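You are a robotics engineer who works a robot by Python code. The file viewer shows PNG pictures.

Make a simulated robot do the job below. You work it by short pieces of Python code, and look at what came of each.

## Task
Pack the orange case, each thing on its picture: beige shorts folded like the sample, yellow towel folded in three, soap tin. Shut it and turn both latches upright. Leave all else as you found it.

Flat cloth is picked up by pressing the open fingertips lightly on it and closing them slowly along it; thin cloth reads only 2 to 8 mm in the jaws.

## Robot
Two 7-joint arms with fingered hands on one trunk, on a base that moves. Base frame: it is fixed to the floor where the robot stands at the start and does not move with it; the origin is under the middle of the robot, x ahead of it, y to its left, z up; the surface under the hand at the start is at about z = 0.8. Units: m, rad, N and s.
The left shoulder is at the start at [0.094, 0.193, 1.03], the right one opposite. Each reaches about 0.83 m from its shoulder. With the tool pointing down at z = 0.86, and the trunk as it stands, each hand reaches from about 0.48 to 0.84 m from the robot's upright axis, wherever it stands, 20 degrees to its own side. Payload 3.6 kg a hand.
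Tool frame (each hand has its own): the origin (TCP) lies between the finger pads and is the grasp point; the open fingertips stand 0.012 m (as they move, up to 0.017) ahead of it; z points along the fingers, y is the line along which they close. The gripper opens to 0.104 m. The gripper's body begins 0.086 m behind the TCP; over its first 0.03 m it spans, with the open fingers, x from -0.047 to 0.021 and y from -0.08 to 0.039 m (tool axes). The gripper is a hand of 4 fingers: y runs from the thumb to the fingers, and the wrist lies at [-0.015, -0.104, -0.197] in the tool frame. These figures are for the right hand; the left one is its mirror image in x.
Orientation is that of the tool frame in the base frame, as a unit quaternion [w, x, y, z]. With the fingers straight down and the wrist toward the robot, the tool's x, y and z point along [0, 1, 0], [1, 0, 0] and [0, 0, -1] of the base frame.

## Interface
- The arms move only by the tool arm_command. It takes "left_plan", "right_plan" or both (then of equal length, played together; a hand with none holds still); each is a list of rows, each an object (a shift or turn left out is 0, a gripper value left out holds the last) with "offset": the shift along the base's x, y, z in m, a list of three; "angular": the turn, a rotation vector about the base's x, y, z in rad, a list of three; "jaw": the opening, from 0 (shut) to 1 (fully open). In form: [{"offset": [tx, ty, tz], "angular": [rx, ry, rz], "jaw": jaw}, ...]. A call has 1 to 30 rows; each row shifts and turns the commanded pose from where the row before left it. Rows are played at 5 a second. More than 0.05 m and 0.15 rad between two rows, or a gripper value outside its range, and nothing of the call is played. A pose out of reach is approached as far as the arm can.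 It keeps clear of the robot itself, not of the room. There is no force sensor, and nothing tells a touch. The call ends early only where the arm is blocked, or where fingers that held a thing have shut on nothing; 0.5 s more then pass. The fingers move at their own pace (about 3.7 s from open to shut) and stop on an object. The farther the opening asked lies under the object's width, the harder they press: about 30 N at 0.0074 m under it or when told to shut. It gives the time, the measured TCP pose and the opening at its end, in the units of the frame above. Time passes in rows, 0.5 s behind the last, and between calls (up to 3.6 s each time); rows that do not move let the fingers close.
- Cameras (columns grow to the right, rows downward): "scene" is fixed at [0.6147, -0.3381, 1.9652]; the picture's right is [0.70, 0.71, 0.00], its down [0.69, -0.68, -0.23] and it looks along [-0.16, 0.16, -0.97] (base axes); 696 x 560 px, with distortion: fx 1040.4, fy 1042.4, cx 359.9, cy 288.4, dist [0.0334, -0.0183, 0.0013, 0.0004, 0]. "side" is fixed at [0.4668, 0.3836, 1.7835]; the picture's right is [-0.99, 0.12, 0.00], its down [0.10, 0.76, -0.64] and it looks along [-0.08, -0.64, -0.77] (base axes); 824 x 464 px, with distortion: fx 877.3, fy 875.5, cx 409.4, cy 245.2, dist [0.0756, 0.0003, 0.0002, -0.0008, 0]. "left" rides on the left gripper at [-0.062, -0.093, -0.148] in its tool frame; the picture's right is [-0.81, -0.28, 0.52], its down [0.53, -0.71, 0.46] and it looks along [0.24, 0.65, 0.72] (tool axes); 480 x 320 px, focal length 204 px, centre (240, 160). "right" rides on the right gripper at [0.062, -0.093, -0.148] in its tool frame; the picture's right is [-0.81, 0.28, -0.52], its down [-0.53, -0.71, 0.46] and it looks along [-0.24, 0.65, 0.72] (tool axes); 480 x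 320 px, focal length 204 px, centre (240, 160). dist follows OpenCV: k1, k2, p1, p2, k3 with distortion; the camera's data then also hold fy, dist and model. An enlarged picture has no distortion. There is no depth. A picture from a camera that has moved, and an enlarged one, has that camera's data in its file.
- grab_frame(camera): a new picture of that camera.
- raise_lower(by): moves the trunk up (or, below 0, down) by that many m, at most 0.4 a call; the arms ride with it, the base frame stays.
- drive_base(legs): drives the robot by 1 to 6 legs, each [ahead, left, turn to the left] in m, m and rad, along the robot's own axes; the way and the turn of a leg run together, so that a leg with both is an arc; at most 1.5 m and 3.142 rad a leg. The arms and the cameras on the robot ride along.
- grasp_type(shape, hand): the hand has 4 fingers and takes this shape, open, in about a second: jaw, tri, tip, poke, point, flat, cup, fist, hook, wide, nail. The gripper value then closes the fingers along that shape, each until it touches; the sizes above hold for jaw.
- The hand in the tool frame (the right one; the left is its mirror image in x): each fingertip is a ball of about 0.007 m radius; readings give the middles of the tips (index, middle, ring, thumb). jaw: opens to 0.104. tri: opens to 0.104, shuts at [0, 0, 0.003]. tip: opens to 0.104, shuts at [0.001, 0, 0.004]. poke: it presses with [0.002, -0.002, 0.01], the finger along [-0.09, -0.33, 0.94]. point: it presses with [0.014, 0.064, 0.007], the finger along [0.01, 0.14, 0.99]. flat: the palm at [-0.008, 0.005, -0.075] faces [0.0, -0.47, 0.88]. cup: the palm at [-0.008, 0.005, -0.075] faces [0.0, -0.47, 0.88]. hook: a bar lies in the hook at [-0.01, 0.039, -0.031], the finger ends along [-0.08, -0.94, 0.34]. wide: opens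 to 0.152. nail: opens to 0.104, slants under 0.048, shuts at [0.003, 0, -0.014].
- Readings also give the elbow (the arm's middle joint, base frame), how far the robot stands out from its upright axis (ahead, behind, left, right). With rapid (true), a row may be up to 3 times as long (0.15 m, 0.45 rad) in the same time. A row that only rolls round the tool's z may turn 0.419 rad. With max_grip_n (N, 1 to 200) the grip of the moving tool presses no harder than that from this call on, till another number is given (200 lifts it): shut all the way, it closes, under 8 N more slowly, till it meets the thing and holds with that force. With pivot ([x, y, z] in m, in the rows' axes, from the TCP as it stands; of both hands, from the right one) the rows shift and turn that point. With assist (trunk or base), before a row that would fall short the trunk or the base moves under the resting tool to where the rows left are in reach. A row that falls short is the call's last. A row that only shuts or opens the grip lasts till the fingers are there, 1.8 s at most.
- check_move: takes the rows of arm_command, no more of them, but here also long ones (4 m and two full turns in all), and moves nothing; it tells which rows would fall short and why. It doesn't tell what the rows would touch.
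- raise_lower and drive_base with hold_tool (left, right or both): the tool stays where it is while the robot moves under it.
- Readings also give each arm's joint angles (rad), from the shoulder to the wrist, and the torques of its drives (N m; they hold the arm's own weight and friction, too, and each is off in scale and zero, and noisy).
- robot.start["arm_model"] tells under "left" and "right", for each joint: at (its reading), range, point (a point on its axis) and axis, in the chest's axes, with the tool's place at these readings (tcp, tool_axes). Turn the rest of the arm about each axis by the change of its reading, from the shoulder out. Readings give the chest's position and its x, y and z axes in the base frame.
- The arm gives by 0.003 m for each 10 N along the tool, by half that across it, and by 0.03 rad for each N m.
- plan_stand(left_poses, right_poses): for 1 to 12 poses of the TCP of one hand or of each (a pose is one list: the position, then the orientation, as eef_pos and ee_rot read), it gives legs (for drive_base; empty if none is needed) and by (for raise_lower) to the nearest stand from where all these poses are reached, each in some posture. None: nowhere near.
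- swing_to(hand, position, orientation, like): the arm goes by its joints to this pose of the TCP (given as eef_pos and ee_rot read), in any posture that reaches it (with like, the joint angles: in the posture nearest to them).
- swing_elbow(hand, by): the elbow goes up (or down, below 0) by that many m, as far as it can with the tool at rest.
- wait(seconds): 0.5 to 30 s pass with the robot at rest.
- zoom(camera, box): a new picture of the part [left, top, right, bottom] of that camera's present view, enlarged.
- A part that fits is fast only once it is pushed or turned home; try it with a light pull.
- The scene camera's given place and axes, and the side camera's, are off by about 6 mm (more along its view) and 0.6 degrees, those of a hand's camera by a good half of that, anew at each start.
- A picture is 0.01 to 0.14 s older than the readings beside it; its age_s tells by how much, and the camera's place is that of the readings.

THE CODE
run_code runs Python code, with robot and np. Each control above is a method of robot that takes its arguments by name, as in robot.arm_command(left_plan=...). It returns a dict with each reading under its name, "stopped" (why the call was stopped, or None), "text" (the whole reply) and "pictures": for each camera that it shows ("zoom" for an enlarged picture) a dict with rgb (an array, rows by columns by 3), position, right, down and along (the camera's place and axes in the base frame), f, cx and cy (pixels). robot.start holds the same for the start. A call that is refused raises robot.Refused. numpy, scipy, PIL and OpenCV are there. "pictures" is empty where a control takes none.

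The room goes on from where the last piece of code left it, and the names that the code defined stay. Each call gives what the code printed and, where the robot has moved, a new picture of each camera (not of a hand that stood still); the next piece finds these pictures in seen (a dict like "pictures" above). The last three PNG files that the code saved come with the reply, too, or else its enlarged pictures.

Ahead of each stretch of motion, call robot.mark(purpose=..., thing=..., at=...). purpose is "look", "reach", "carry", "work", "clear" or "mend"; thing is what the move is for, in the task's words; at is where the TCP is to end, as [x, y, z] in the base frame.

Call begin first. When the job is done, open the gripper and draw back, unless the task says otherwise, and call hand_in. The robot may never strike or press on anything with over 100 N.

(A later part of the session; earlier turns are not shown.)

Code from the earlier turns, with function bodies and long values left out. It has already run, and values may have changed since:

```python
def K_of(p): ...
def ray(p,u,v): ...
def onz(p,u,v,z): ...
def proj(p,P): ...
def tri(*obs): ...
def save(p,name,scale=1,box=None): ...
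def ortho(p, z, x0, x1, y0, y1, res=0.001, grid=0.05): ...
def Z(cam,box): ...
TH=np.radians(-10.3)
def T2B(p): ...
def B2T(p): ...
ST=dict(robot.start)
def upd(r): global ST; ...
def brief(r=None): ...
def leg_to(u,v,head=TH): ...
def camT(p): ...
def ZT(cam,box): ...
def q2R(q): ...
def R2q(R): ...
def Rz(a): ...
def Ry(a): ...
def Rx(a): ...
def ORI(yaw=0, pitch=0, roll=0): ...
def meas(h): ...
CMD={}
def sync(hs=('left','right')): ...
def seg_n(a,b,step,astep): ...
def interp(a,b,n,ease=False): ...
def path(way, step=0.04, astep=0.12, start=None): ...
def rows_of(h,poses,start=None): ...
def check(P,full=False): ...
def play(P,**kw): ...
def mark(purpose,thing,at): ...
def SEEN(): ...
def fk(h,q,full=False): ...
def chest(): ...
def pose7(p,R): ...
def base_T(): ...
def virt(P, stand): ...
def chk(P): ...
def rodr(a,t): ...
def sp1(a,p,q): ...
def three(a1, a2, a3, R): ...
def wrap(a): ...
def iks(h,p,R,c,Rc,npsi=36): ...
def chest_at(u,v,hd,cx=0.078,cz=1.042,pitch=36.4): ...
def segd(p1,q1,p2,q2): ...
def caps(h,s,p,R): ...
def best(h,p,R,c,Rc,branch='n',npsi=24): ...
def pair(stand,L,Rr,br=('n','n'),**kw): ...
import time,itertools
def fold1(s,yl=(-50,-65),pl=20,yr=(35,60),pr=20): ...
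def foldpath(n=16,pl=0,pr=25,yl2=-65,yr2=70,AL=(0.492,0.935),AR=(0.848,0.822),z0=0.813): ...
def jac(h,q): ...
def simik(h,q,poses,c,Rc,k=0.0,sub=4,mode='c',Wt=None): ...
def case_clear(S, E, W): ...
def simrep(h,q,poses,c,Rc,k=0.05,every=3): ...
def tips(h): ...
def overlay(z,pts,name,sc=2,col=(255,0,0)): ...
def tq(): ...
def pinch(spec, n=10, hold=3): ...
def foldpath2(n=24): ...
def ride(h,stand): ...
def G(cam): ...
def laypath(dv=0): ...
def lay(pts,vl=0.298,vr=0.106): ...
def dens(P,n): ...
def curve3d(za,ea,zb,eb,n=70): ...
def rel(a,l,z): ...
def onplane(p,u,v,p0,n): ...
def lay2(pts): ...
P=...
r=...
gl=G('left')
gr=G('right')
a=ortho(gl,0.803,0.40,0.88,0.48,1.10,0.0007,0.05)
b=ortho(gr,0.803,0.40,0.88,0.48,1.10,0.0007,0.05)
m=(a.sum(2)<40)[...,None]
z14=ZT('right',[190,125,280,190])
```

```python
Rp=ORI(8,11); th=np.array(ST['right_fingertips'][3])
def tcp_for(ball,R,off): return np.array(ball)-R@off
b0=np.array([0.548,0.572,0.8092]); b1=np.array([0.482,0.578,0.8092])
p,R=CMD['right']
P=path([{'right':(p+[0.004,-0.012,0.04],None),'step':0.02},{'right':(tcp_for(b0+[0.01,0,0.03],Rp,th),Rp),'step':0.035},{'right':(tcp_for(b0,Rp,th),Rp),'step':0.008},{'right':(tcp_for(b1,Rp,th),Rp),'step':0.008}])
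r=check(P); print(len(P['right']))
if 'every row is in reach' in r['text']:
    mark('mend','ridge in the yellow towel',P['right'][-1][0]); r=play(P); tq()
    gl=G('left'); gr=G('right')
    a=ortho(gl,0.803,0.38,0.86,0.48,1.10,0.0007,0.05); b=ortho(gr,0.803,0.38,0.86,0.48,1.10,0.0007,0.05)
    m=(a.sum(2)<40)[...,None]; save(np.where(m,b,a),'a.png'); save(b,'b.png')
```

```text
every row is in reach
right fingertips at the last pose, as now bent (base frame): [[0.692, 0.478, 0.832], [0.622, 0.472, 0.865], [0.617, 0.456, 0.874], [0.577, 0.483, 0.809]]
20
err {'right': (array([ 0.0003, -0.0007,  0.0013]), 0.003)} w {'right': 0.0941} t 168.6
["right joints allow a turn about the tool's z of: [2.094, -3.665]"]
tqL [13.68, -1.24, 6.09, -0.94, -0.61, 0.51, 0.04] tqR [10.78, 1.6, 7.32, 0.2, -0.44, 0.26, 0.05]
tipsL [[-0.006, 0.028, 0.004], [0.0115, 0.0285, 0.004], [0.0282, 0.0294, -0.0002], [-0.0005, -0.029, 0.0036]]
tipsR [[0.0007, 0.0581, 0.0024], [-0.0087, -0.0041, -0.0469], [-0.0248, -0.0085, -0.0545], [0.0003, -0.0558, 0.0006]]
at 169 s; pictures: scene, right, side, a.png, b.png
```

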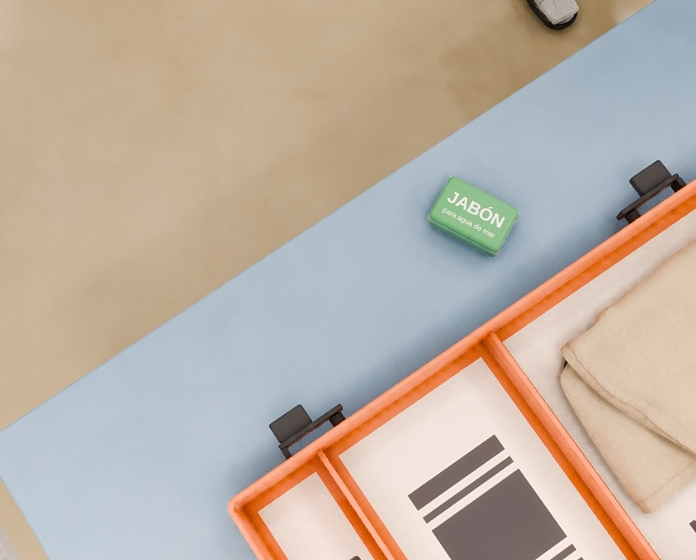

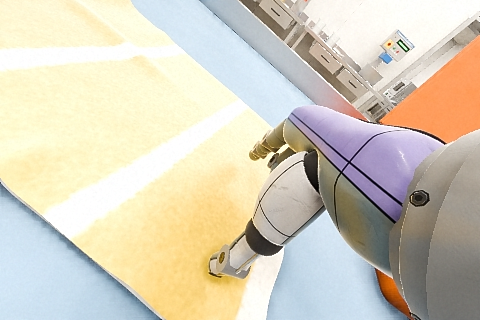

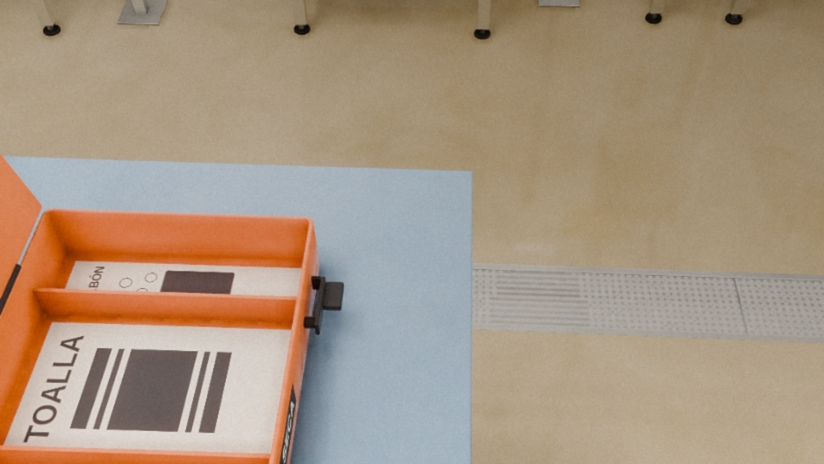

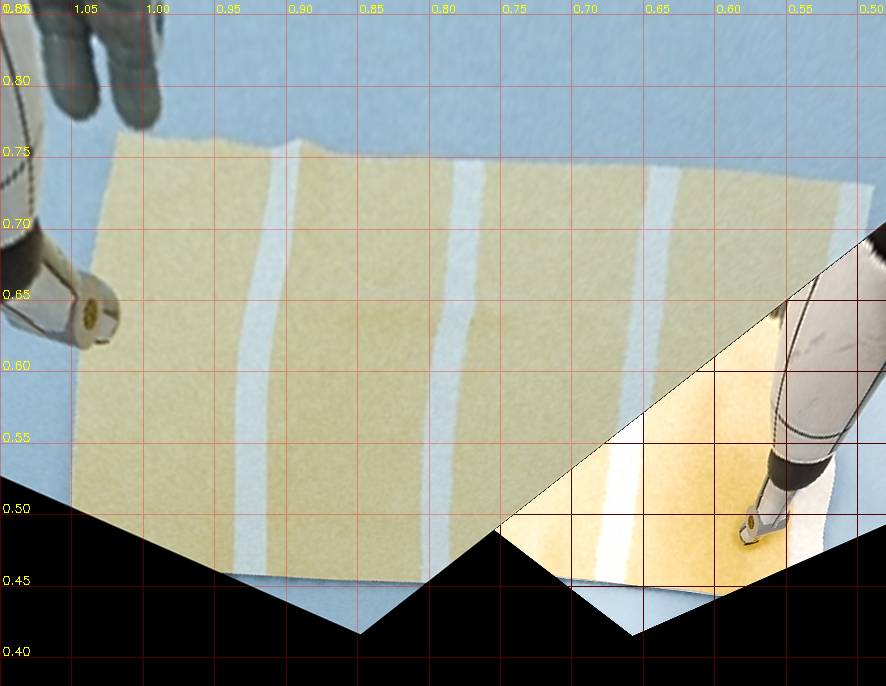

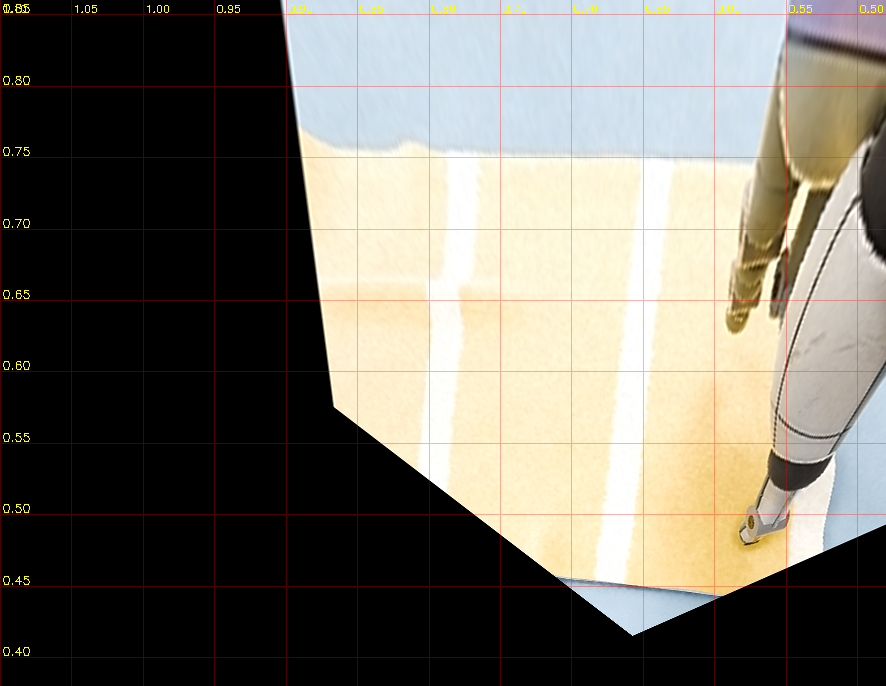

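```python
p,R=CMD['right']
P=path([{'right':(p+[0,0,0.03],None),'step':0.015},{'right':([0.54,0.62,0.99],ORI(-12,4)),'step':0.04}])
mark('clear','yellow towel',[0.54,0.62,0.99]); r=play(P)
r=upd(robot.grasp_type(shape='jaw',hand='right')); print(ST['right_fingertips'],ST['right_shape'])
gl=G('left'); gr=G('right')
b=ortho(gr,0.803,0.38,0.86,0.44,1.10,0.0007,0.05); save(b,'b.png')
res=[]
for hd in(-25,-35,-45):
  for u in(0.04,0.09,0.14):
    for v in(0.9,0.98,1.06,1.14):
      for yr in(-75,-55):
        s0=pair((u,v,hd),([0.70,0.525,0.813],ORI(-80)),([0.47,0.555,0.813],ORI(yr)))
        s1=pair((u,v,hd),([0.72,0.79,0.825],ORI(-80,30)),([0.49,0.81,0.825],ORI(yr,30)))
        res.append((min(s0[0],s1[0]),hd,u,v,yr,[float(a) for a in s0[1:4]],[float(a) for a in s1[1:4]]))
for x in sorted(res,key=lambda x:-x[0])[:14]: print(x)
```

```text
err {'right': (array([-0.0002,  0.0002,  0.001 ]), 0.004)} w {'right': 0.102} t 171.2
["right joints allow a turn about the tool's z of: [2.269, -2.793]"]
[[0.0067, 0.0579, 0.0031], [-0.0098, 0.0523, 0.0033], [-0.0277, 0.0529, 0.0006], [0.0004, -0.058, 0.0023]] jaw
(np.float64(0.12), -35, 0.14, 0.98, -55, [0.42, 0.3, 0.106], [0.62, 0.12, 0.045])
(np.float64(0.06), -45, 0.14, 0.98, -55, [0.7, 0.45, 0.106], [0.52, 0.06, 0.015])
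(np.float64(0.02), -25, 0.14, 0.9, -55, [0.48, 0.07, 0.106], [0.66, 0.02, 0.01])
(np.float64(0.01), -45, 0.09, 0.98, -55, [0.68, 0.58, 0.103], [0.74, 0.01, 0.021])
(-1, -25, 0.04, 0.9, -75, [0.0, 0.0, 0.0], [0.0, 0.0, 0.0])
(-1, -25, 0.04, 0.9, -55, [0.0, 0.0, 0.0], [0.0, 0.0, 0.0])
(-1, -25, 0.04, 0.98, -75, [0.0, 0.0, 0.0], [0.77, 0.04, 0.008])
(-1, -25, 0.04, 0.98, -55, [0.0, 0.0, 0.0], [1.02, 0.11, 0.072])
(-1, -25, 0.04, 1.06, -75, [0.0, 0.0, 0.0], [0.74, 0.14, 0.037])
(-1, -25, 0.04, 1.06, -55, [0.0, 0.0, 0.0], [0.63, 0.19, 0.058])
(-1, -25, 0.04, 1.14, -75, [0.0, 0.0, 0.0], [0.62, 0.18, 0.055])
(-1, -25, 0.04, 1.14, -55, [0.0, 0.0, 0.0], [0.62, 0.3, 0.097])
(-1, -25, 0.09, 0.9, -75, [0.29, 0.35, 0.05], [0.0, 0.0, 0.0])
(-1, -25, 0.09, 0.9, -55, [0.29, 0.25, 0.074], [0.0, 0.0, 0.0])
at 172 s; pictures: scene, right, side, b.png
```

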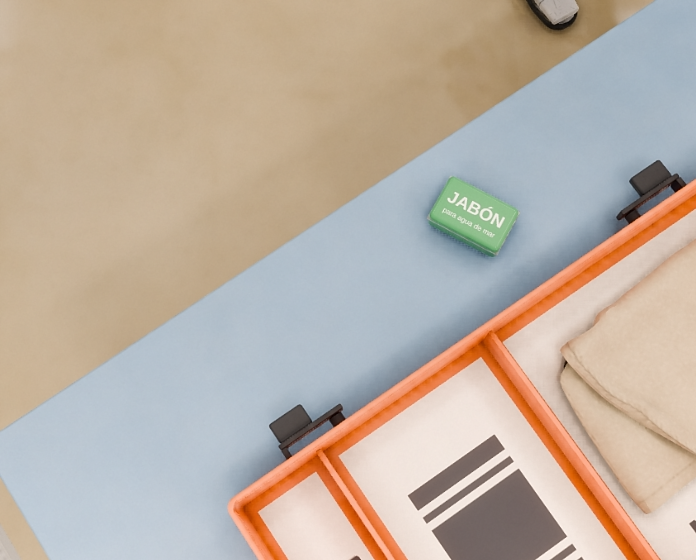

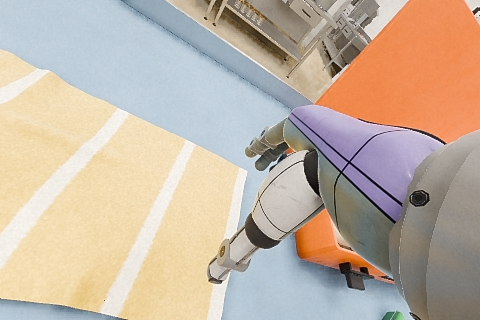

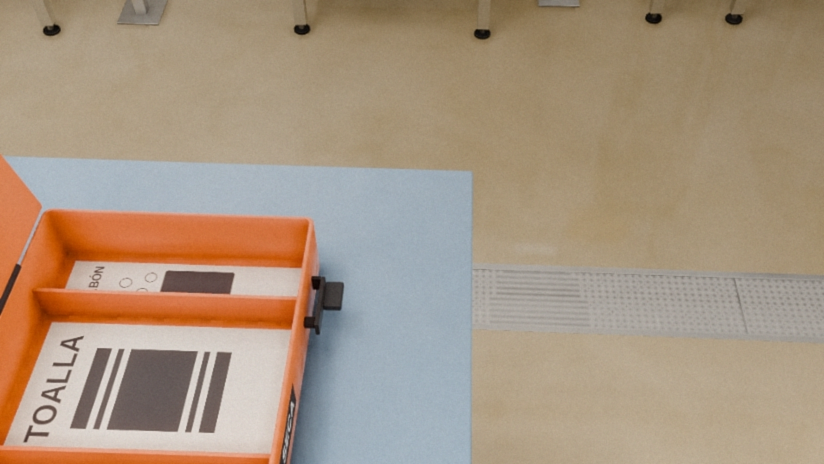

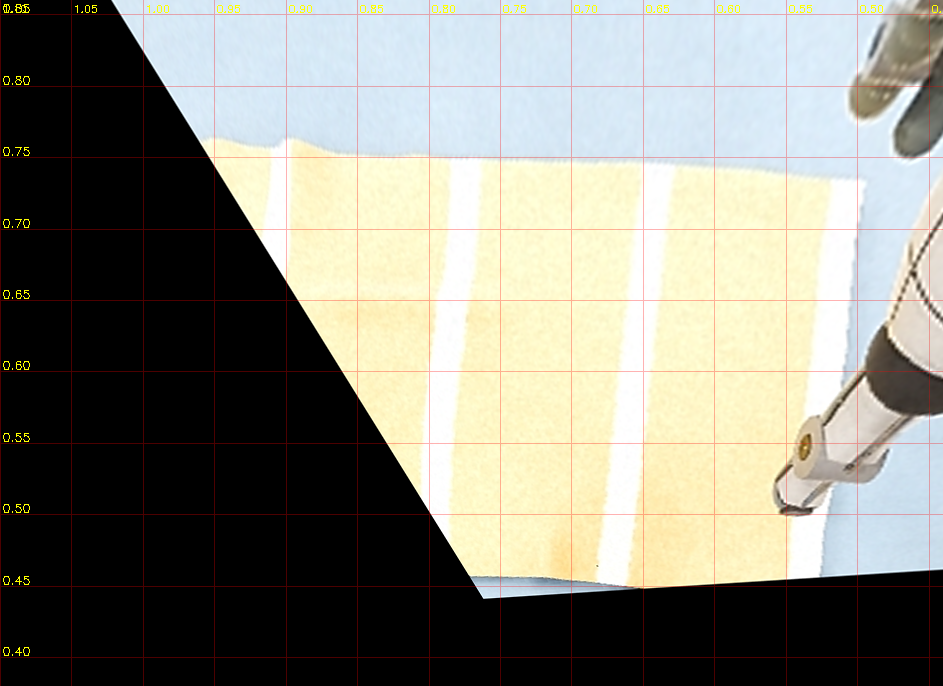

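```python
from functools import lru_cache
def opts(stand,h,ps,pe,phi,yaws):
    c,Rc=chest_at(*stand); out=[]
    for y in yaws:
        R1=ORI(y); R2=Rx(phi)@ORI(y)
        a=best(h,ps,R1,c,Rc,npsi=18)[:3]; b=best(h,pe,R2,c,Rc,npsi=18)[:3]
        if a and b: out.append((y,(a,ps,R1),(b,pe,R2)))
    return out
def comb(l,r):
    bs=-1
    for s in l[0]:
        for t in r[0]:
            cl=min(segd(x[0],x[1],y[0],y[1])-x[2]-y[2] for x in caps('left',s,l[1],l[2]) for y in caps('right',t,r[1],r[2]))
            bs=max(bs,min(s['mg'],t['mg'],cl*5))
    return bs
def foldscore(stand,near,far,phi):
    L=opts(stand,'left',near[0],near[1],phi,(-85,-65,-45,45,65)); Rr=opts(stand,'right',far[0],far[1],phi,(45,65,85))
    res=[(round(min(comb(l[1],r[1]),comb(l[2],r[2])),2),l[0],r[0]) for l in L for r in Rr]
    return sorted(res,reverse=True)[:3]
FA=(([0.47,0.555,0.813],[0.49,0.81,0.825]),([0.70,0.525,0.813],[0.72,0.79,0.825]))
FB=(([0.497,1.02,0.813],[0.485,0.755,0.83]),([0.73,0.99,0.813],[0.715,0.735,0.83]))
t0=time.time()
for hd in(25,37):
  for u in(0.07,0.13):
    for v in(0.5,0.56,0.62):
        print((u,v,hd),'A',[tuple(map(float,x)) for x in foldscore((u,v,hd),*FA,-22)],'B',[tuple(map(float,x)) for x in foldscore((u,v,hd),*FB,22)])
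print(time.time()-t0)
```

```text
(0.07, 0.5, 25) A [(0.31, -45.0, 45.0), (0.31, -65.0, 45.0), (0.31, -85.0, 45.0)] B []
(0.07, 0.56, 25) A [(0.5, -65.0, 65.0), (0.49, -85.0, 65.0), (0.45, -45.0, 85.0)] B []
(0.07, 0.62, 25) A [(0.39, -65.0, 85.0), (0.39, -65.0, 65.0), (0.37, -65.0, 45.0)] B [(0.22, -45.0, 45.0), (0.22, -65.0, 45.0), (0.22, -85.0, 45.0)]
(0.13, 0.5, 25) A [(0.4, -85.0, 85.0), (0.4, -85.0, 65.0), (0.35, -85.0, 45.0)] B []
(0.13, 0.56, 25) A [(0.46, -85.0, 85.0), (0.46, -85.0, 65.0), (0.35, -85.0, 45.0)] B []
(0.13, 0.62, 25) A [(0.42, -85.0, 85.0), (0.42, -85.0, 65.0), (0.4, -65.0, 85.0)] B [(0.46, -85.0, 65.0), (0.37, -85.0, 45.0), (0.36, -85.0, 85.0)]
(0.07, 0.5, 37) A [(0.5, -45.0, 85.0), (0.5, -45.0, 65.0), (0.49, -65.0, 85.0)] B []
(0.07, 0.56, 37) A [(0.32, -45.0, 85.0), (0.32, -45.0, 65.0), (0.32, -45.0, 45.0)] B [(0.32, -45.0, 45.0), (0.32, -65.0, 45.0), (0.32, -85.0, 45.0)]
(0.07, 0.62, 37) A [(0.15, -65.0, 85.0), (0.15, -65.0, 65.0), (0.15, -65.0, 45.0)] B [(0.47, -45.0, 65.0), (0.45, -65.0, 65.0), (0.43, -45.0, 85.0)]
(0.13, 0.5, 37) A [(0.5, -85.0, 85.0), (0.43, -65.0, 85.0), (0.41, -65.0, 65.0)] B []
(0.13, 0.56, 37) A [(0.4, -65.0, 85.0), (0.4, -65.0, 65.0), (0.37, -85.0, 85.0)] B [(0.48, -65.0, 85.0), (0.48, -65.0, 65.0), (0.46, -85.0, 85.0)]
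(0.13, 0.62, 37) A [(0.2, -65.0, 85.0), (0.2, -65.0, 65.0), (0.2, -65.0, 45.0)] B [(0.5, -65.0, 85.0), (0.5, -65.0, 65.0), (0.5, -85.0, 85.0)]
2.943216562271118
at 172 s; pictures: none, as the robot has not moved
```

```python
STAND5=(0.125,0.572,34)
lg=leg_to(STAND5[0],STAND5[1],TH+np.radians(STAND5[2])); print(lg)
mark('reach','yellow towel',[0.68,0.75,0.99])
r=upd(robot.drive_base(legs=[lg])); sync(); brief(); print(base_T())
YL=-70;YR=70
GL=np.array([0.469,0.559]); GR=np.array([0.700,0.535])
def arc(AL,AR,dL,dR,phi,z0,z1,hgt,n,RL,RR):
    out={'left':[],'right':[]}
    for i in range(1,n+1):
        s=i/n; th=np.pi*s; f=(1-np.cos(th))/2
        for h,A,d,R in(('left',AL,dL,RL),('right',AR,dR,RR)):
            ph=phi[h] if isinstance(phi,dict) else phi
            out[h].append((np.r_[np.array(A[:2])+np.array(d)*f,z0+(z1-z0)*s+hgt*np.sin(th)],Rx(ph*min(1,s*1.2))@R,None))
    return out
P=path([{'left':(np.r_[GL+[0.01,0.06],0.90],ORI(YL+15),0.39),'right':(np.r_[GR+[0,0.04],0.91],ORI(YR-6),0.39),'astep':0.14},{'left':(np.r_[GL,0.835],ORI(YL)),'right':(np.r_[GR,0.835],ORI(YR)),'step':0.025},{'left':(np.r_[GL,0.813],None),'right':(np.r_[GR,0.813],None),'step':0.006}])
dA=np.array([0.085,0.996])
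F=arc((0.463,0.576),(0.7065,0.552),dA*0.213,dA*0.202,-24,0.814,0.826,0.085,14,ORI(YL),ORI(YR))
r=check({h:P[h]+F[h] for h in P}); c,Rc=chest()
for h in P: simrep(h,ST[h+'_joint angles'],P[h]+F[h],c,Rc,every=4)
```

```text
[0.07511087277256376, -0.26039884159863325, 0.6026430327226562]
stopped None t 175.2 base [0.2319, 0.5394, 0.408] trunk [-0.26, 0.276]
left T [0.5162 1.0268 1.0192] q [0.019, 0.601, 0.799, 0.028] w 0.0419 j [2.414, 0.852, -1.26, 1.861, 1.29, -1.52, 0.85]
right T [0.6872 0.7416 0.9903] q [0.023, 0.628, 0.778, 0.027] w 0.1013 j [2.393, 0.843, -1.306, 1.993, 1.15, -1.707, 1.248]
(np.float64(0.13171702546302932), np.float64(0.5721718231468338), np.float64(33.67667804133759))
every row is in reach
left fingertips at the last pose, as now bent (base frame): [[0.613, 0.662, 0.834], [0.63, 0.664, 0.832], [0.647, 0.667, 0.834], [0.608, 0.715, 0.813]]
right fingertips at the last pose, as now bent (base frame): [[0.87, 0.66, 0.801], [0.884, 0.651, 0.801], [0.9, 0.646, 0.807], [0.817, 0.565, 0.847]]
l 0 E [0.163 1.088 1.084] W [0.398 0.965 1.199] clear 0.297 mg 0.52 [ 2.39  0.85 -1.24  1.95  1.33 -1.49  0.83]
l 4 E [0.208 1.077 1.066] W [0.392 0.874 1.158] clear 0.265 mg 0.33 [ 2.29  0.71 -1.21  2.18  1.41 -1.36  0.73]
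l 8 E [0.298 1.028 1.045] W [0.413 0.772 1.118] clear 0.197 mg 0.31 [ 2.21  0.38 -1.27  2.2   1.41 -1.25  0.56]
l 12 E [0.358 0.961 1.01 ] W [0.439 0.689 1.065] clear 0.138 mg 0.43 [ 2.11  0.1  -1.39  2.08  1.38 -1.15  0.32]
l 16 E [0.369 0.938 0.98 ] W [0.447 0.662 1.021] clear 0.108 mg 0.42 [ 2.03  0.02 -1.48  2.02  1.33 -1.09  0.19]
l 20 E [0.347 0.97  0.981] W [0.442 0.704 1.042] clear 0.109 mg 0.42 [ 2.02  0.14 -1.39  2.09  1.43 -1.08  0.13]
l 24 E [0.293 1.025 0.974] W [0.448 0.802 1.073] clear 0.130 mg 0.42 [ 1.97  0.38 -1.2   2.09  1.71 -1.09 -0.14]
l 28 E [0.225 1.056 0.937] W [0.456 0.914 1.037] clear 0.125 mg 0.53 [ 1.79  0.6  -1.05  1.98  1.95 -1.15 -0.54]
l 32 E [0.192 1.053 0.9  ] W [0.46  0.963 0.964] clear 0.071 mg 0.66 [ 1.61  0.66 -1.02  1.86  2.   -1.18 -0.81]
left min clear 0.071 min margin 0.29
r 0 E [0.617 0.391 1.076] W [0.59  0.662 1.173] clear 0.105 mg 0.35 [ 2.37  0.92 -1.29  2.04  1.17 -1.65  1.17]
r 4 E [0.587 0.311 1.05 ] W [0.618 0.582 1.147] clear 0.078 mg 0.39 [ 2.26  1.2  -1.23  2.13  1.3  -1.42  0.79]
r 8 E [0.544 0.252 1.039] W [0.65  0.508 1.121] clear 0.067 mg 0.41 [ 2.14  1.43 -1.2   2.1   1.53 -1.21  0.3 ]
r 12 E [0.507 0.218 1.038] W [0.673 0.453 1.07 ] clear 0.068 mg 0.45 [ 2.01  1.6  -1.26  2.06  1.71 -1.03 -0.13]
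r 16 E [0.495 0.209 1.039] W [0.678 0.432 1.021] clear 0.067 mg 0.48 [ 1.9   1.65 -1.33  2.04  1.75 -0.89 -0.31]
r 20 E [0.526 0.233 1.031] W [0.686 0.473 1.057] clear 0.059 mg 0.50 [ 1.95  1.52 -1.23  2.01  1.66 -1.08 -0.16]
r 24 E [0.59  0.315 1.028] W [0.692 0.571 1.117] clear 0.056 mg 0.57 [ 2.09  1.18 -1.16  1.89  1.53 -1.44  0.05]
r 28 E [0.625 0.42  1.029] W [0.699 0.688 1.11 ] clear 0.068 mg 0.44 [ 2.15  0.83 -1.25  1.65  1.39 -1.57  0.12]
r 32 E [0.628 0.463 1.006] W [0.702 0.739 1.048] clear 0.072 mg 0.50 [ 2.07  0.69 -1.32  1.53  1.29 -1.5   0.13]
right min clear 0.056 min margin 0.35
at 175 s; pictures: scene, right, left, side
```

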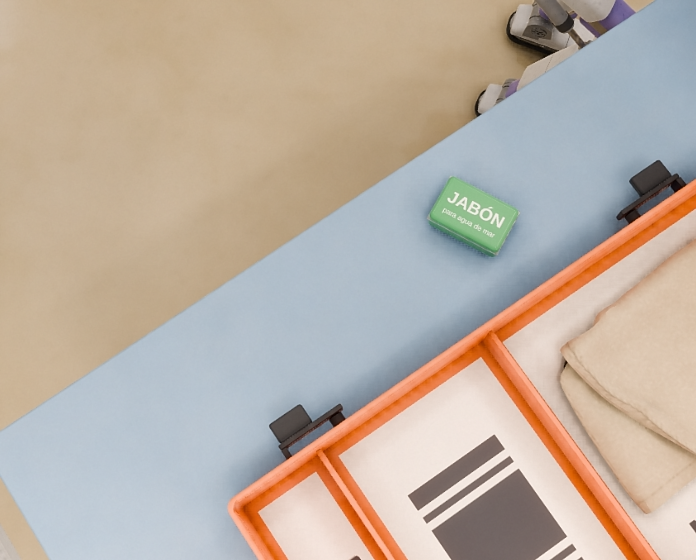

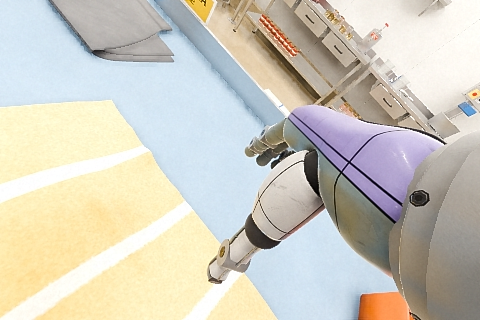

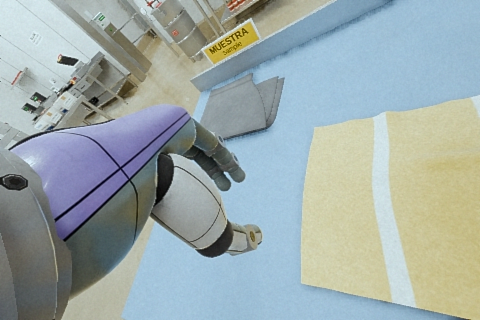

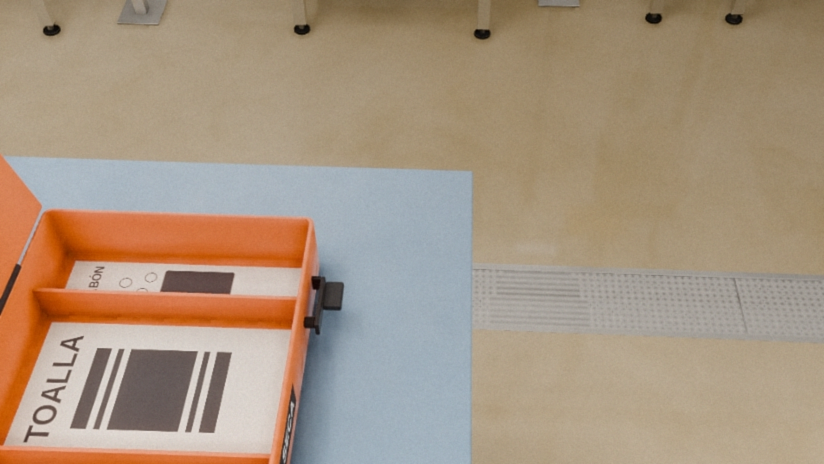

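```python
S15=SEEN()
print('left corners',onz(S15['left'],314,127,0.803),onz(S15['left'],301,283,0.803),onz(S15['right'],111,100,0.803))
YR=63; GR=np.array([0.700,0.534])
P=path([{'left':(np.r_[GL+[0.01,0.06],0.89],ORI(YL+12),0.39),'right':(np.r_[GR+[0,0.03],0.90],ORI(YR-4),0.39),'astep':0.14},{'left':(np.r_[GL,0.832],ORI(YL)),'right':(np.r_[GR,0.832],ORI(YR)),'step':0.025}])
r=check(P)
if 'every row is in reach' in r['text']:
    mark('reach','yellow towel',np.r_[GL,0.813]); r=play(P); print(B2T(ST['right_elbow']),ST['right_joint angles'],B2T(ST['left_elbow']))
    zl=ZT('left',[170,120,370,290]); t=tips('left'); t2=t.copy(); t2[:,2]=0.803; overlay(zl,np.r_[t,t2],'a.png',2)
    zr=ZT('right',[130,130,330,300]); t=tips('right'); t2=t.copy(); t2[:,2]=0.803; overlay(zr,np.r_[t,t2],'b.png',2)
```

```text
left corners [0.7678 1.0141 0.803 ] [0.4657 1.0458 0.803 ] [0.7665 1.0156 0.803 ]
every row is in reach
left fingertips at the last pose, as now bent (base frame): [[0.56, 0.437, 0.829], [0.576, 0.44, 0.829], [0.593, 0.442, 0.833], [0.556, 0.495, 0.83]]
right fingertips at the last pose, as now bent (base frame): [[0.816, 0.451, 0.83], [0.829, 0.44, 0.828], [0.843, 0.431, 0.832], [0.749, 0.353, 0.83]]
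err {'left': (array([-0.0003, -0.0012,  0.0004]), 0.005), 'right': (array([ 0.0011, -0.0005, -0.0001]), 0.001)} w {'left': 0.0409, 'right': 0.0396} t 178.7
["left joints allow a turn about the tool's z of: [1.571, -0.873]", "right joints allow a turn about the tool's z of: [2.618, -3.142]"]
[0.4893 0.2048 1.04  ] [1.969, 1.67, -1.367, 2.086, 1.644, -0.892, -0.112] [0.3702 0.9383 0.994 ]
at 179 s; pictures: scene, right, left, side, a.png, b.png
```

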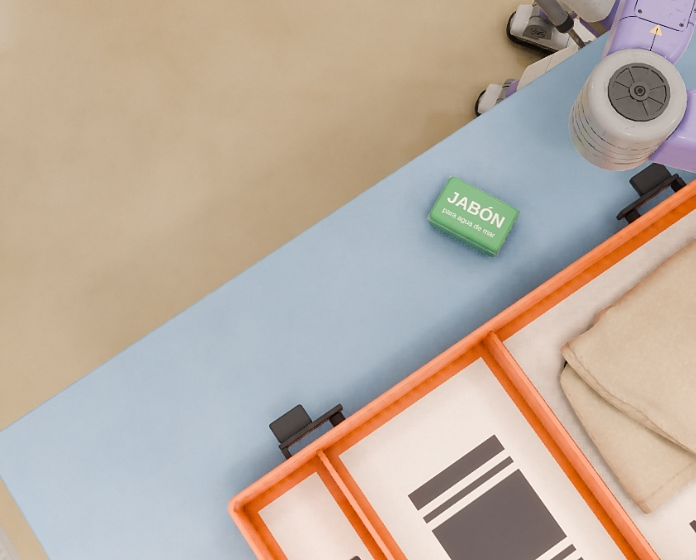

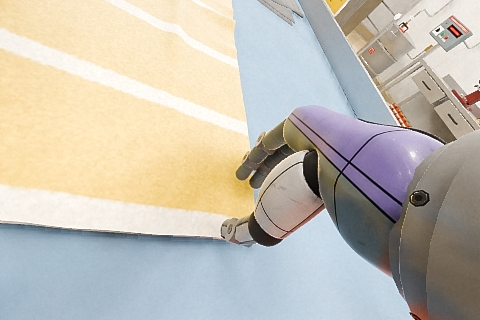

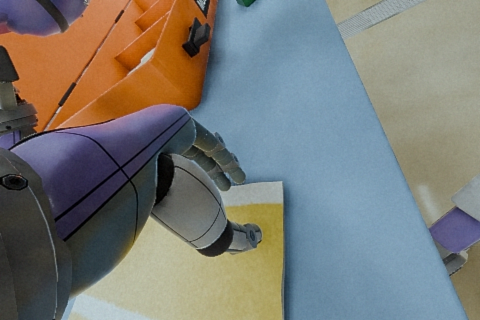

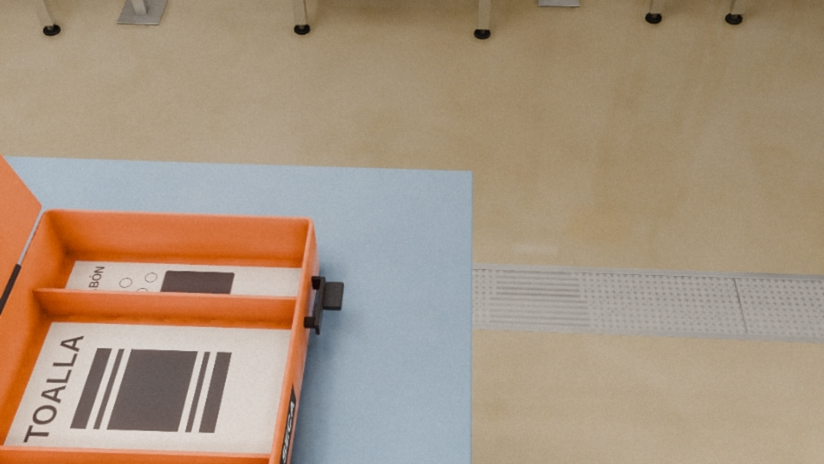

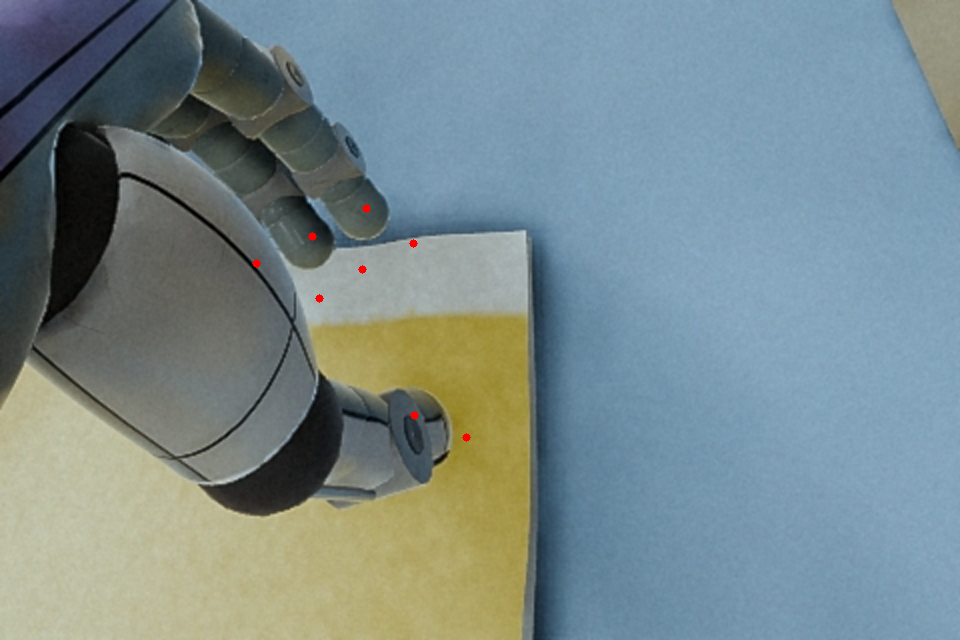

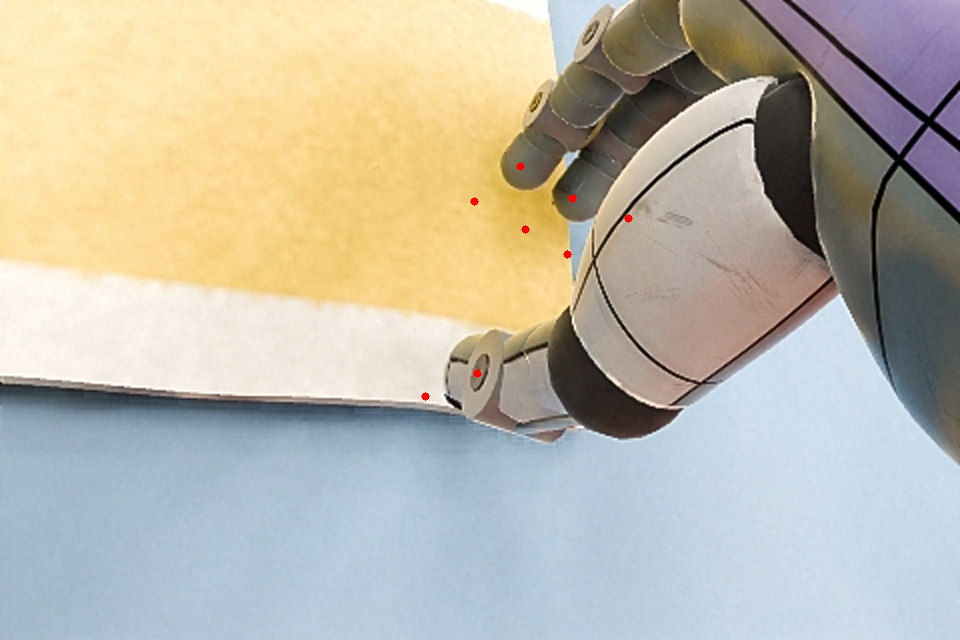

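```python
S16=SEEN()
print('near corner',onz(zl,526/2,231/2,0.804),'edge',onz(zl,413/2,237/2,0.804),'far edge pt',onz(zr,425/2,407/2,0.803),onz(zr,100/2,385/2,0.803))
GL=np.array([0.469,0.567]); GR=np.array([0.700,0.541])
P=path([{'left':(np.r_[GL,0.82],None),'right':(np.r_[GR,0.82],None),'step':0.008},{'left':(np.r_[GL,0.8128],None),'right':(np.r_[GR,0.8128],None),'step':0.004}])
r=play(P)
mark('work','yellow towel',np.r_[GL,0.813])
r=play(pinch({'left':(-0.015,0.0),'right':(0.015,0.0)},n=7,hold=3)); tq(); print(meas('left')[0],meas('right')[0],B2T(ST['right_elbow']),ST['right_joint angles'])
save(ZT('left',[170,120,370,290]),'a.png',2); save(ZT('right',[130,130,330,300]),'b.png',2)
```

```text
near corner [0.4381 0.5353 0.804 ] edge [0.4715 0.5293 0.804 ] far edge pt [0.6885 0.5054 0.803 ] [0.6185 0.5125 0.803 ]
err {'left': (array([-0.0006, -0.0005,  0.0019]), 0.006), 'right': (array([0.0008, 0.0004, 0.0018]), 0.003)} w {'left': 0.0406, 'right': 0.0409} t 180.0
["left joints allow a turn about the tool's z of: [1.571, -1.396]", "right joints allow a turn about the tool's z of: [2.618, -3.142]"]
err {'left': (array([ 0.001 , -0.0007,  0.0029]), 0.007), 'right': (array([-0.0007,  0.0003,  0.0023]), 0.002)} w {'left': 0.0, 'right': 0.0} t 182.5
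["left joints allow a turn about the tool's z of: [1.745, -1.396]", "right joints allow a turn about the tool's z of: [2.618, -3.142]"]
tqL [10.46, -0.7, 3.68, 2.3, 0.86, -0.21, 0.1] tqR [5.56, 3.28, 6.44, -1.56, -0.67, 0.43, -0.14]
tipsL [[-0.0061, 0.006, 0.0043], [0.0103, 0.0054, 0.0045], [0.0285, -0.0004, 0.0004], [0.0001, -0.0089, 0.0028]]
tipsR [[0.0059, 0.0041, 0.0041], [-0.0124, 0.0007, 0.0026], [-0.0269, 0.0004, -0.0003], [0.0025, -0.0125, 0.0038]]
[0.4648 0.5804 0.8157] [0.7061 0.5547 0.8151] [0.5081 0.2184 1.033 ] [1.932, 1.597, -1.377, 2.065, 1.571, -0.857, -0.049]
at 183 s; pictures: scene, right, left, side, a.png, b.png
```

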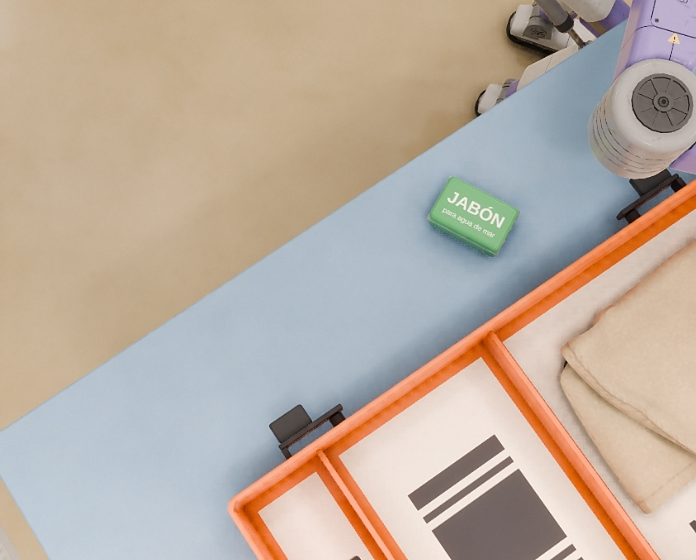

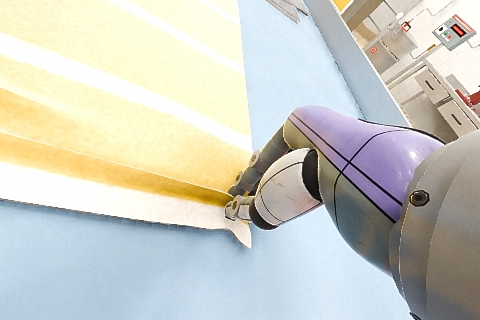

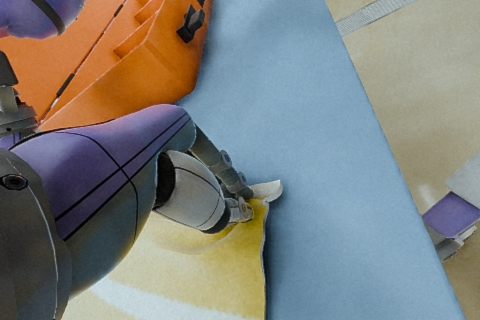

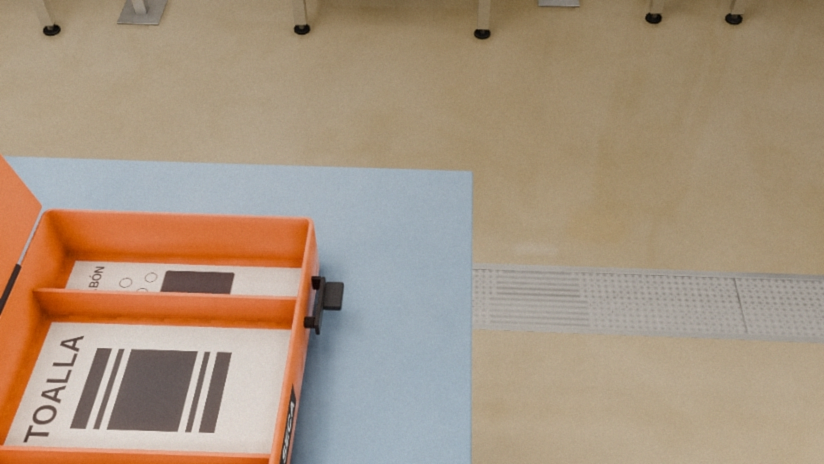

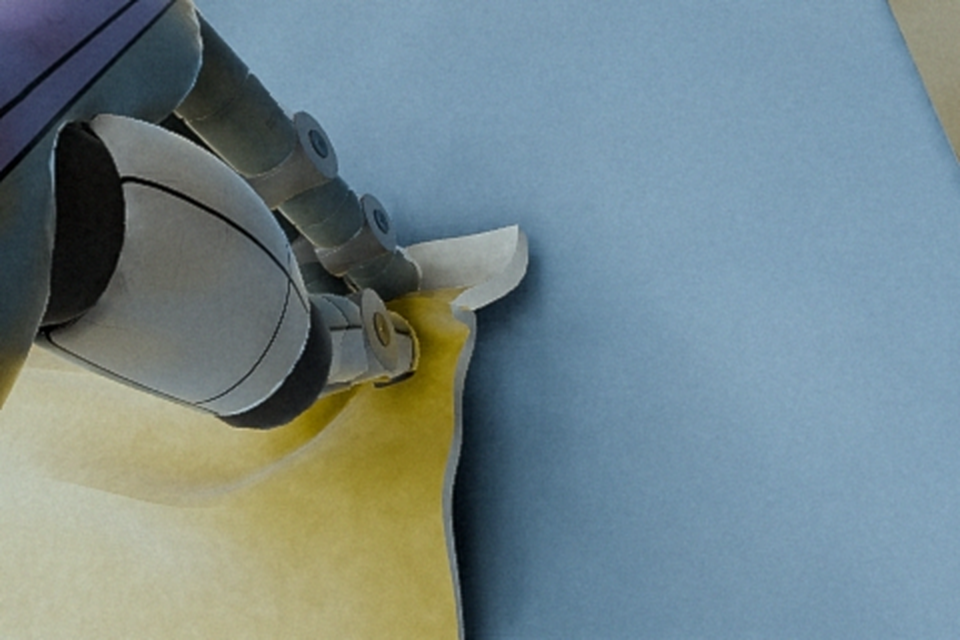

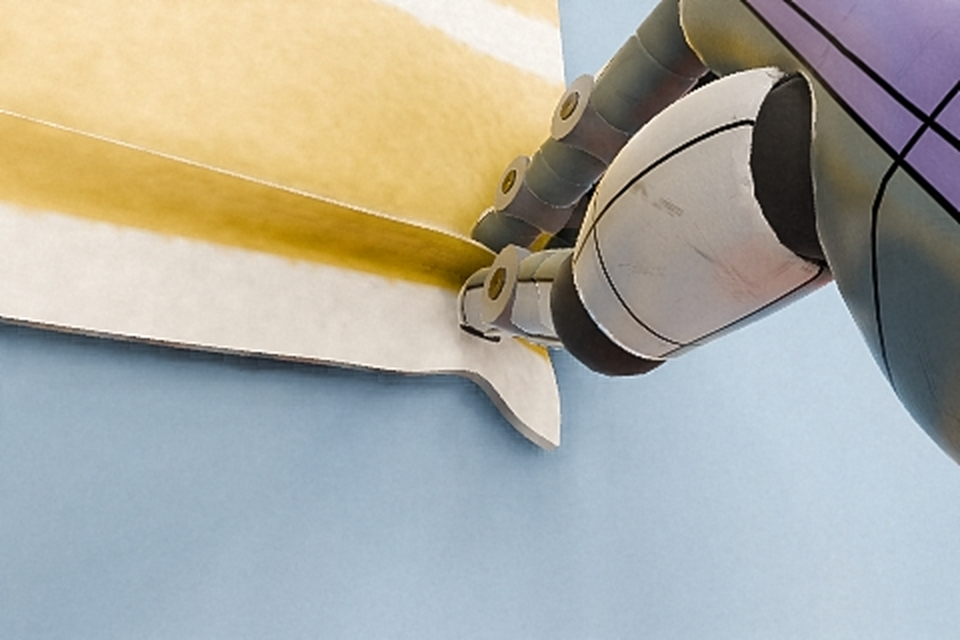

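```python
F=arc(CMD['left'][0],CMD['right'][0],dA*0.205,dA*0.200,-24,0.815,0.826,0.085,16,ORI(YL),ORI(YR))
r=check(F); c,Rc=chest(); simrep('right',ST['right_joint angles'],F['right'],c,Rc,every=3)
mark('work','yellow towel',F['left'][-1][0]); r=play({h:F[h][:4] for h in F}); tq(); print(B2T(ST['right_elbow']),ST['right_joint angles'])
```

```text
every row is in reach
left fingertips at the last pose, as now bent (base frame): [[0.608, 0.678, 0.825], [0.624, 0.681, 0.824], [0.64, 0.69, 0.823], [0.611, 0.692, 0.821]]
right fingertips at the last pose, as now bent (base frame): [[0.845, 0.616, 0.819], [0.856, 0.606, 0.825], [0.869, 0.597, 0.831], [0.838, 0.603, 0.826]]
r 0 E [0.512 0.222 1.034] W [0.673 0.463 1.033] clear 0.063 mg 0.45 [ 1.96  1.58 -1.33  2.07  1.57 -0.95 -0.02]
r 3 E [0.547 0.255 1.032] W [0.675 0.509 1.086] clear 0.060 mg 0.48 [ 2.05  1.42 -1.23  2.03  1.53 -1.23  0.1 ]
r 6 E [0.591 0.318 1.033] W [0.68  0.58  1.117] clear 0.061 mg 0.56 [ 2.13  1.17 -1.2   1.92  1.46 -1.44  0.2 ]
r 9 E [0.619 0.389 1.035] W [0.685 0.658 1.119] clear 0.065 mg 0.46 [ 2.17  0.93 -1.25  1.77  1.37 -1.55  0.26]
r 12 E [0.628 0.447 1.029] W [0.688 0.723 1.092] clear 0.081 mg 0.43 [ 2.16  0.74 -1.32  1.61  1.29 -1.58  0.27]
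r 15 E [0.627 0.462 1.009] W [0.69  0.743 1.047] clear 0.074 mg 0.50 [ 2.09  0.69 -1.36  1.57  1.22 -1.51  0.28]
right min clear 0.060 min margin 0.43
err {'left': (array([-0.0001, -0.0006,  0.0008]), 0.002), 'right': (array([0.0002, 0.0001, 0.0008]), 0.002)} w {'left': 0.0, 'right': 0.0} t 184.0
["left joints allow a turn about the tool's z of: [2.269, -2.443]", "right joints allow a turn about the tool's z of: [2.967, -2.967]"]
tqL [12.17, -0.4, 6.12, 0.9, 0.3, 0.74, 0.07] tqR [8.73, 0.89, 7.73, -0.95, -0.33, 0.5, 0.01]
tipsL [[-0.0069, 0.0052, 0.0049], [0.0103, 0.0054, 0.0045], [0.0285, -0.0004, 0.0004], [0.001, -0.0071, 0.003]]
tipsR [[0.0064, 0.0046, 0.0049], [-0.0105, 0.0007, 0.0032], [-0.0269, 0.0004, -0.0003], [0.0024, -0.0125, 0.0039]]
[0.5472 0.255  1.036 ] [2.166, 1.422, -1.349, 2.028, 1.541, -1.213, 0.099]
at 184 s; pictures: scene, right, left, side
```

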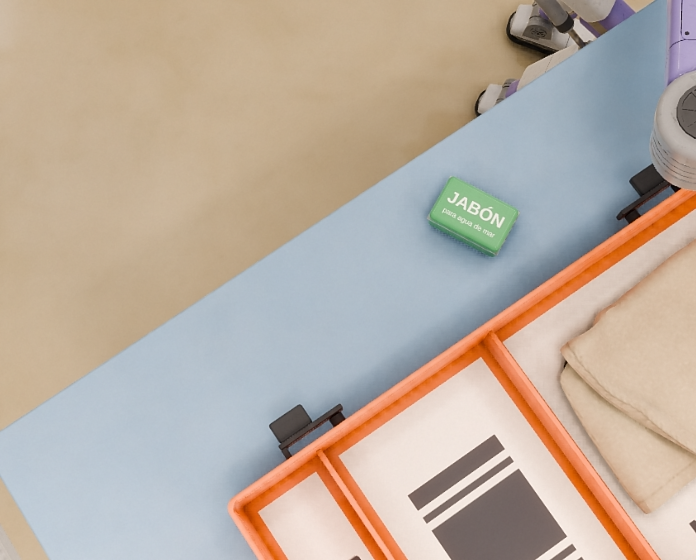

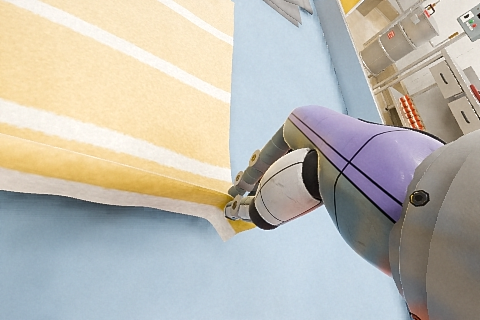

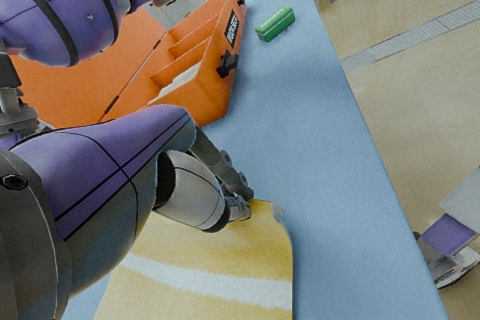

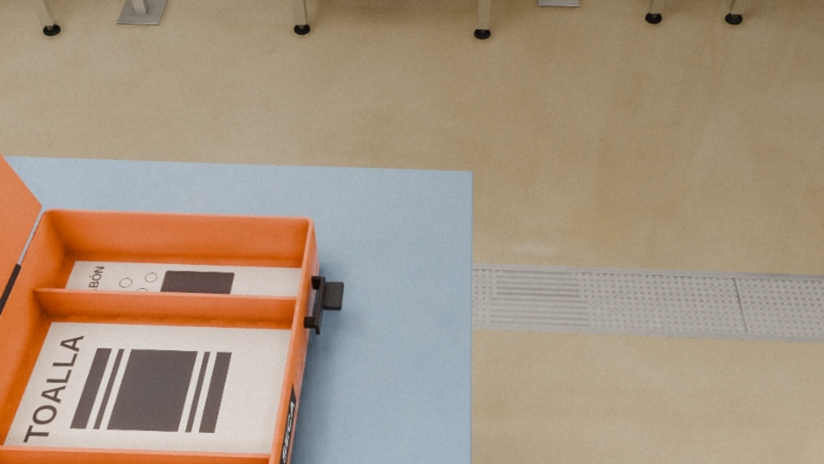

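```python
r=play({h:F[h][4:] for h in F}); tq(); print(B2T(ST['right_elbow']),B2T(ST['left_elbow']))
gl=G('left'); gr=G('right')
a=ortho(gl,0.808,0.38,0.82,0.55,1.08,0.0008,0.05); b=ortho(gr,0.808,0.38,0.82,0.55,1.08,0.0008,0.05); save(np.hstack([a,b]),'a.png')
save(ZT('left',[130,120,370,320]),'b.png',2); save(ZT('right',[100,110,330,320]),'c.png',2)
```

```text
err {'left': (array([-0.0011, -0.0009,  0.001 ]), 0.003), 'right': (array([-0.0002,  0.0001,  0.0005]), 0.004)} w {'left': 0.0, 'right': 0.0} t 187.0
["left joints allow a turn about the tool's z of: [2.618, -4.014]", "right joints allow a turn about the tool's z of: [2.269, -1.396]"]
tqL [12.68, 2.2, 5.11, 2.58, 0.5, 0.14, 0.11] tqR [15.97, 1.31, 6.99, -0.3, -0.8, 0.14, 0.05]
tipsL [[-0.0069, 0.0052, 0.0049], [0.0103, 0.0054, 0.0045], [0.0285, -0.0004, 0.0004], [0.001, -0.0065, 0.0038]]
tipsR [[0.0057, 0.0036, 0.0045], [-0.0105, 0.0007, 0.0032], [-0.0269, 0.0004, -0.0003], [0.0024, -0.0125, 0.0039]]
[0.6287 0.4608 1.025 ] [0.1919 1.0584 0.912 ]
at 187 s; pictures: scene, right, left, side, a.png, b.png, c.png
```

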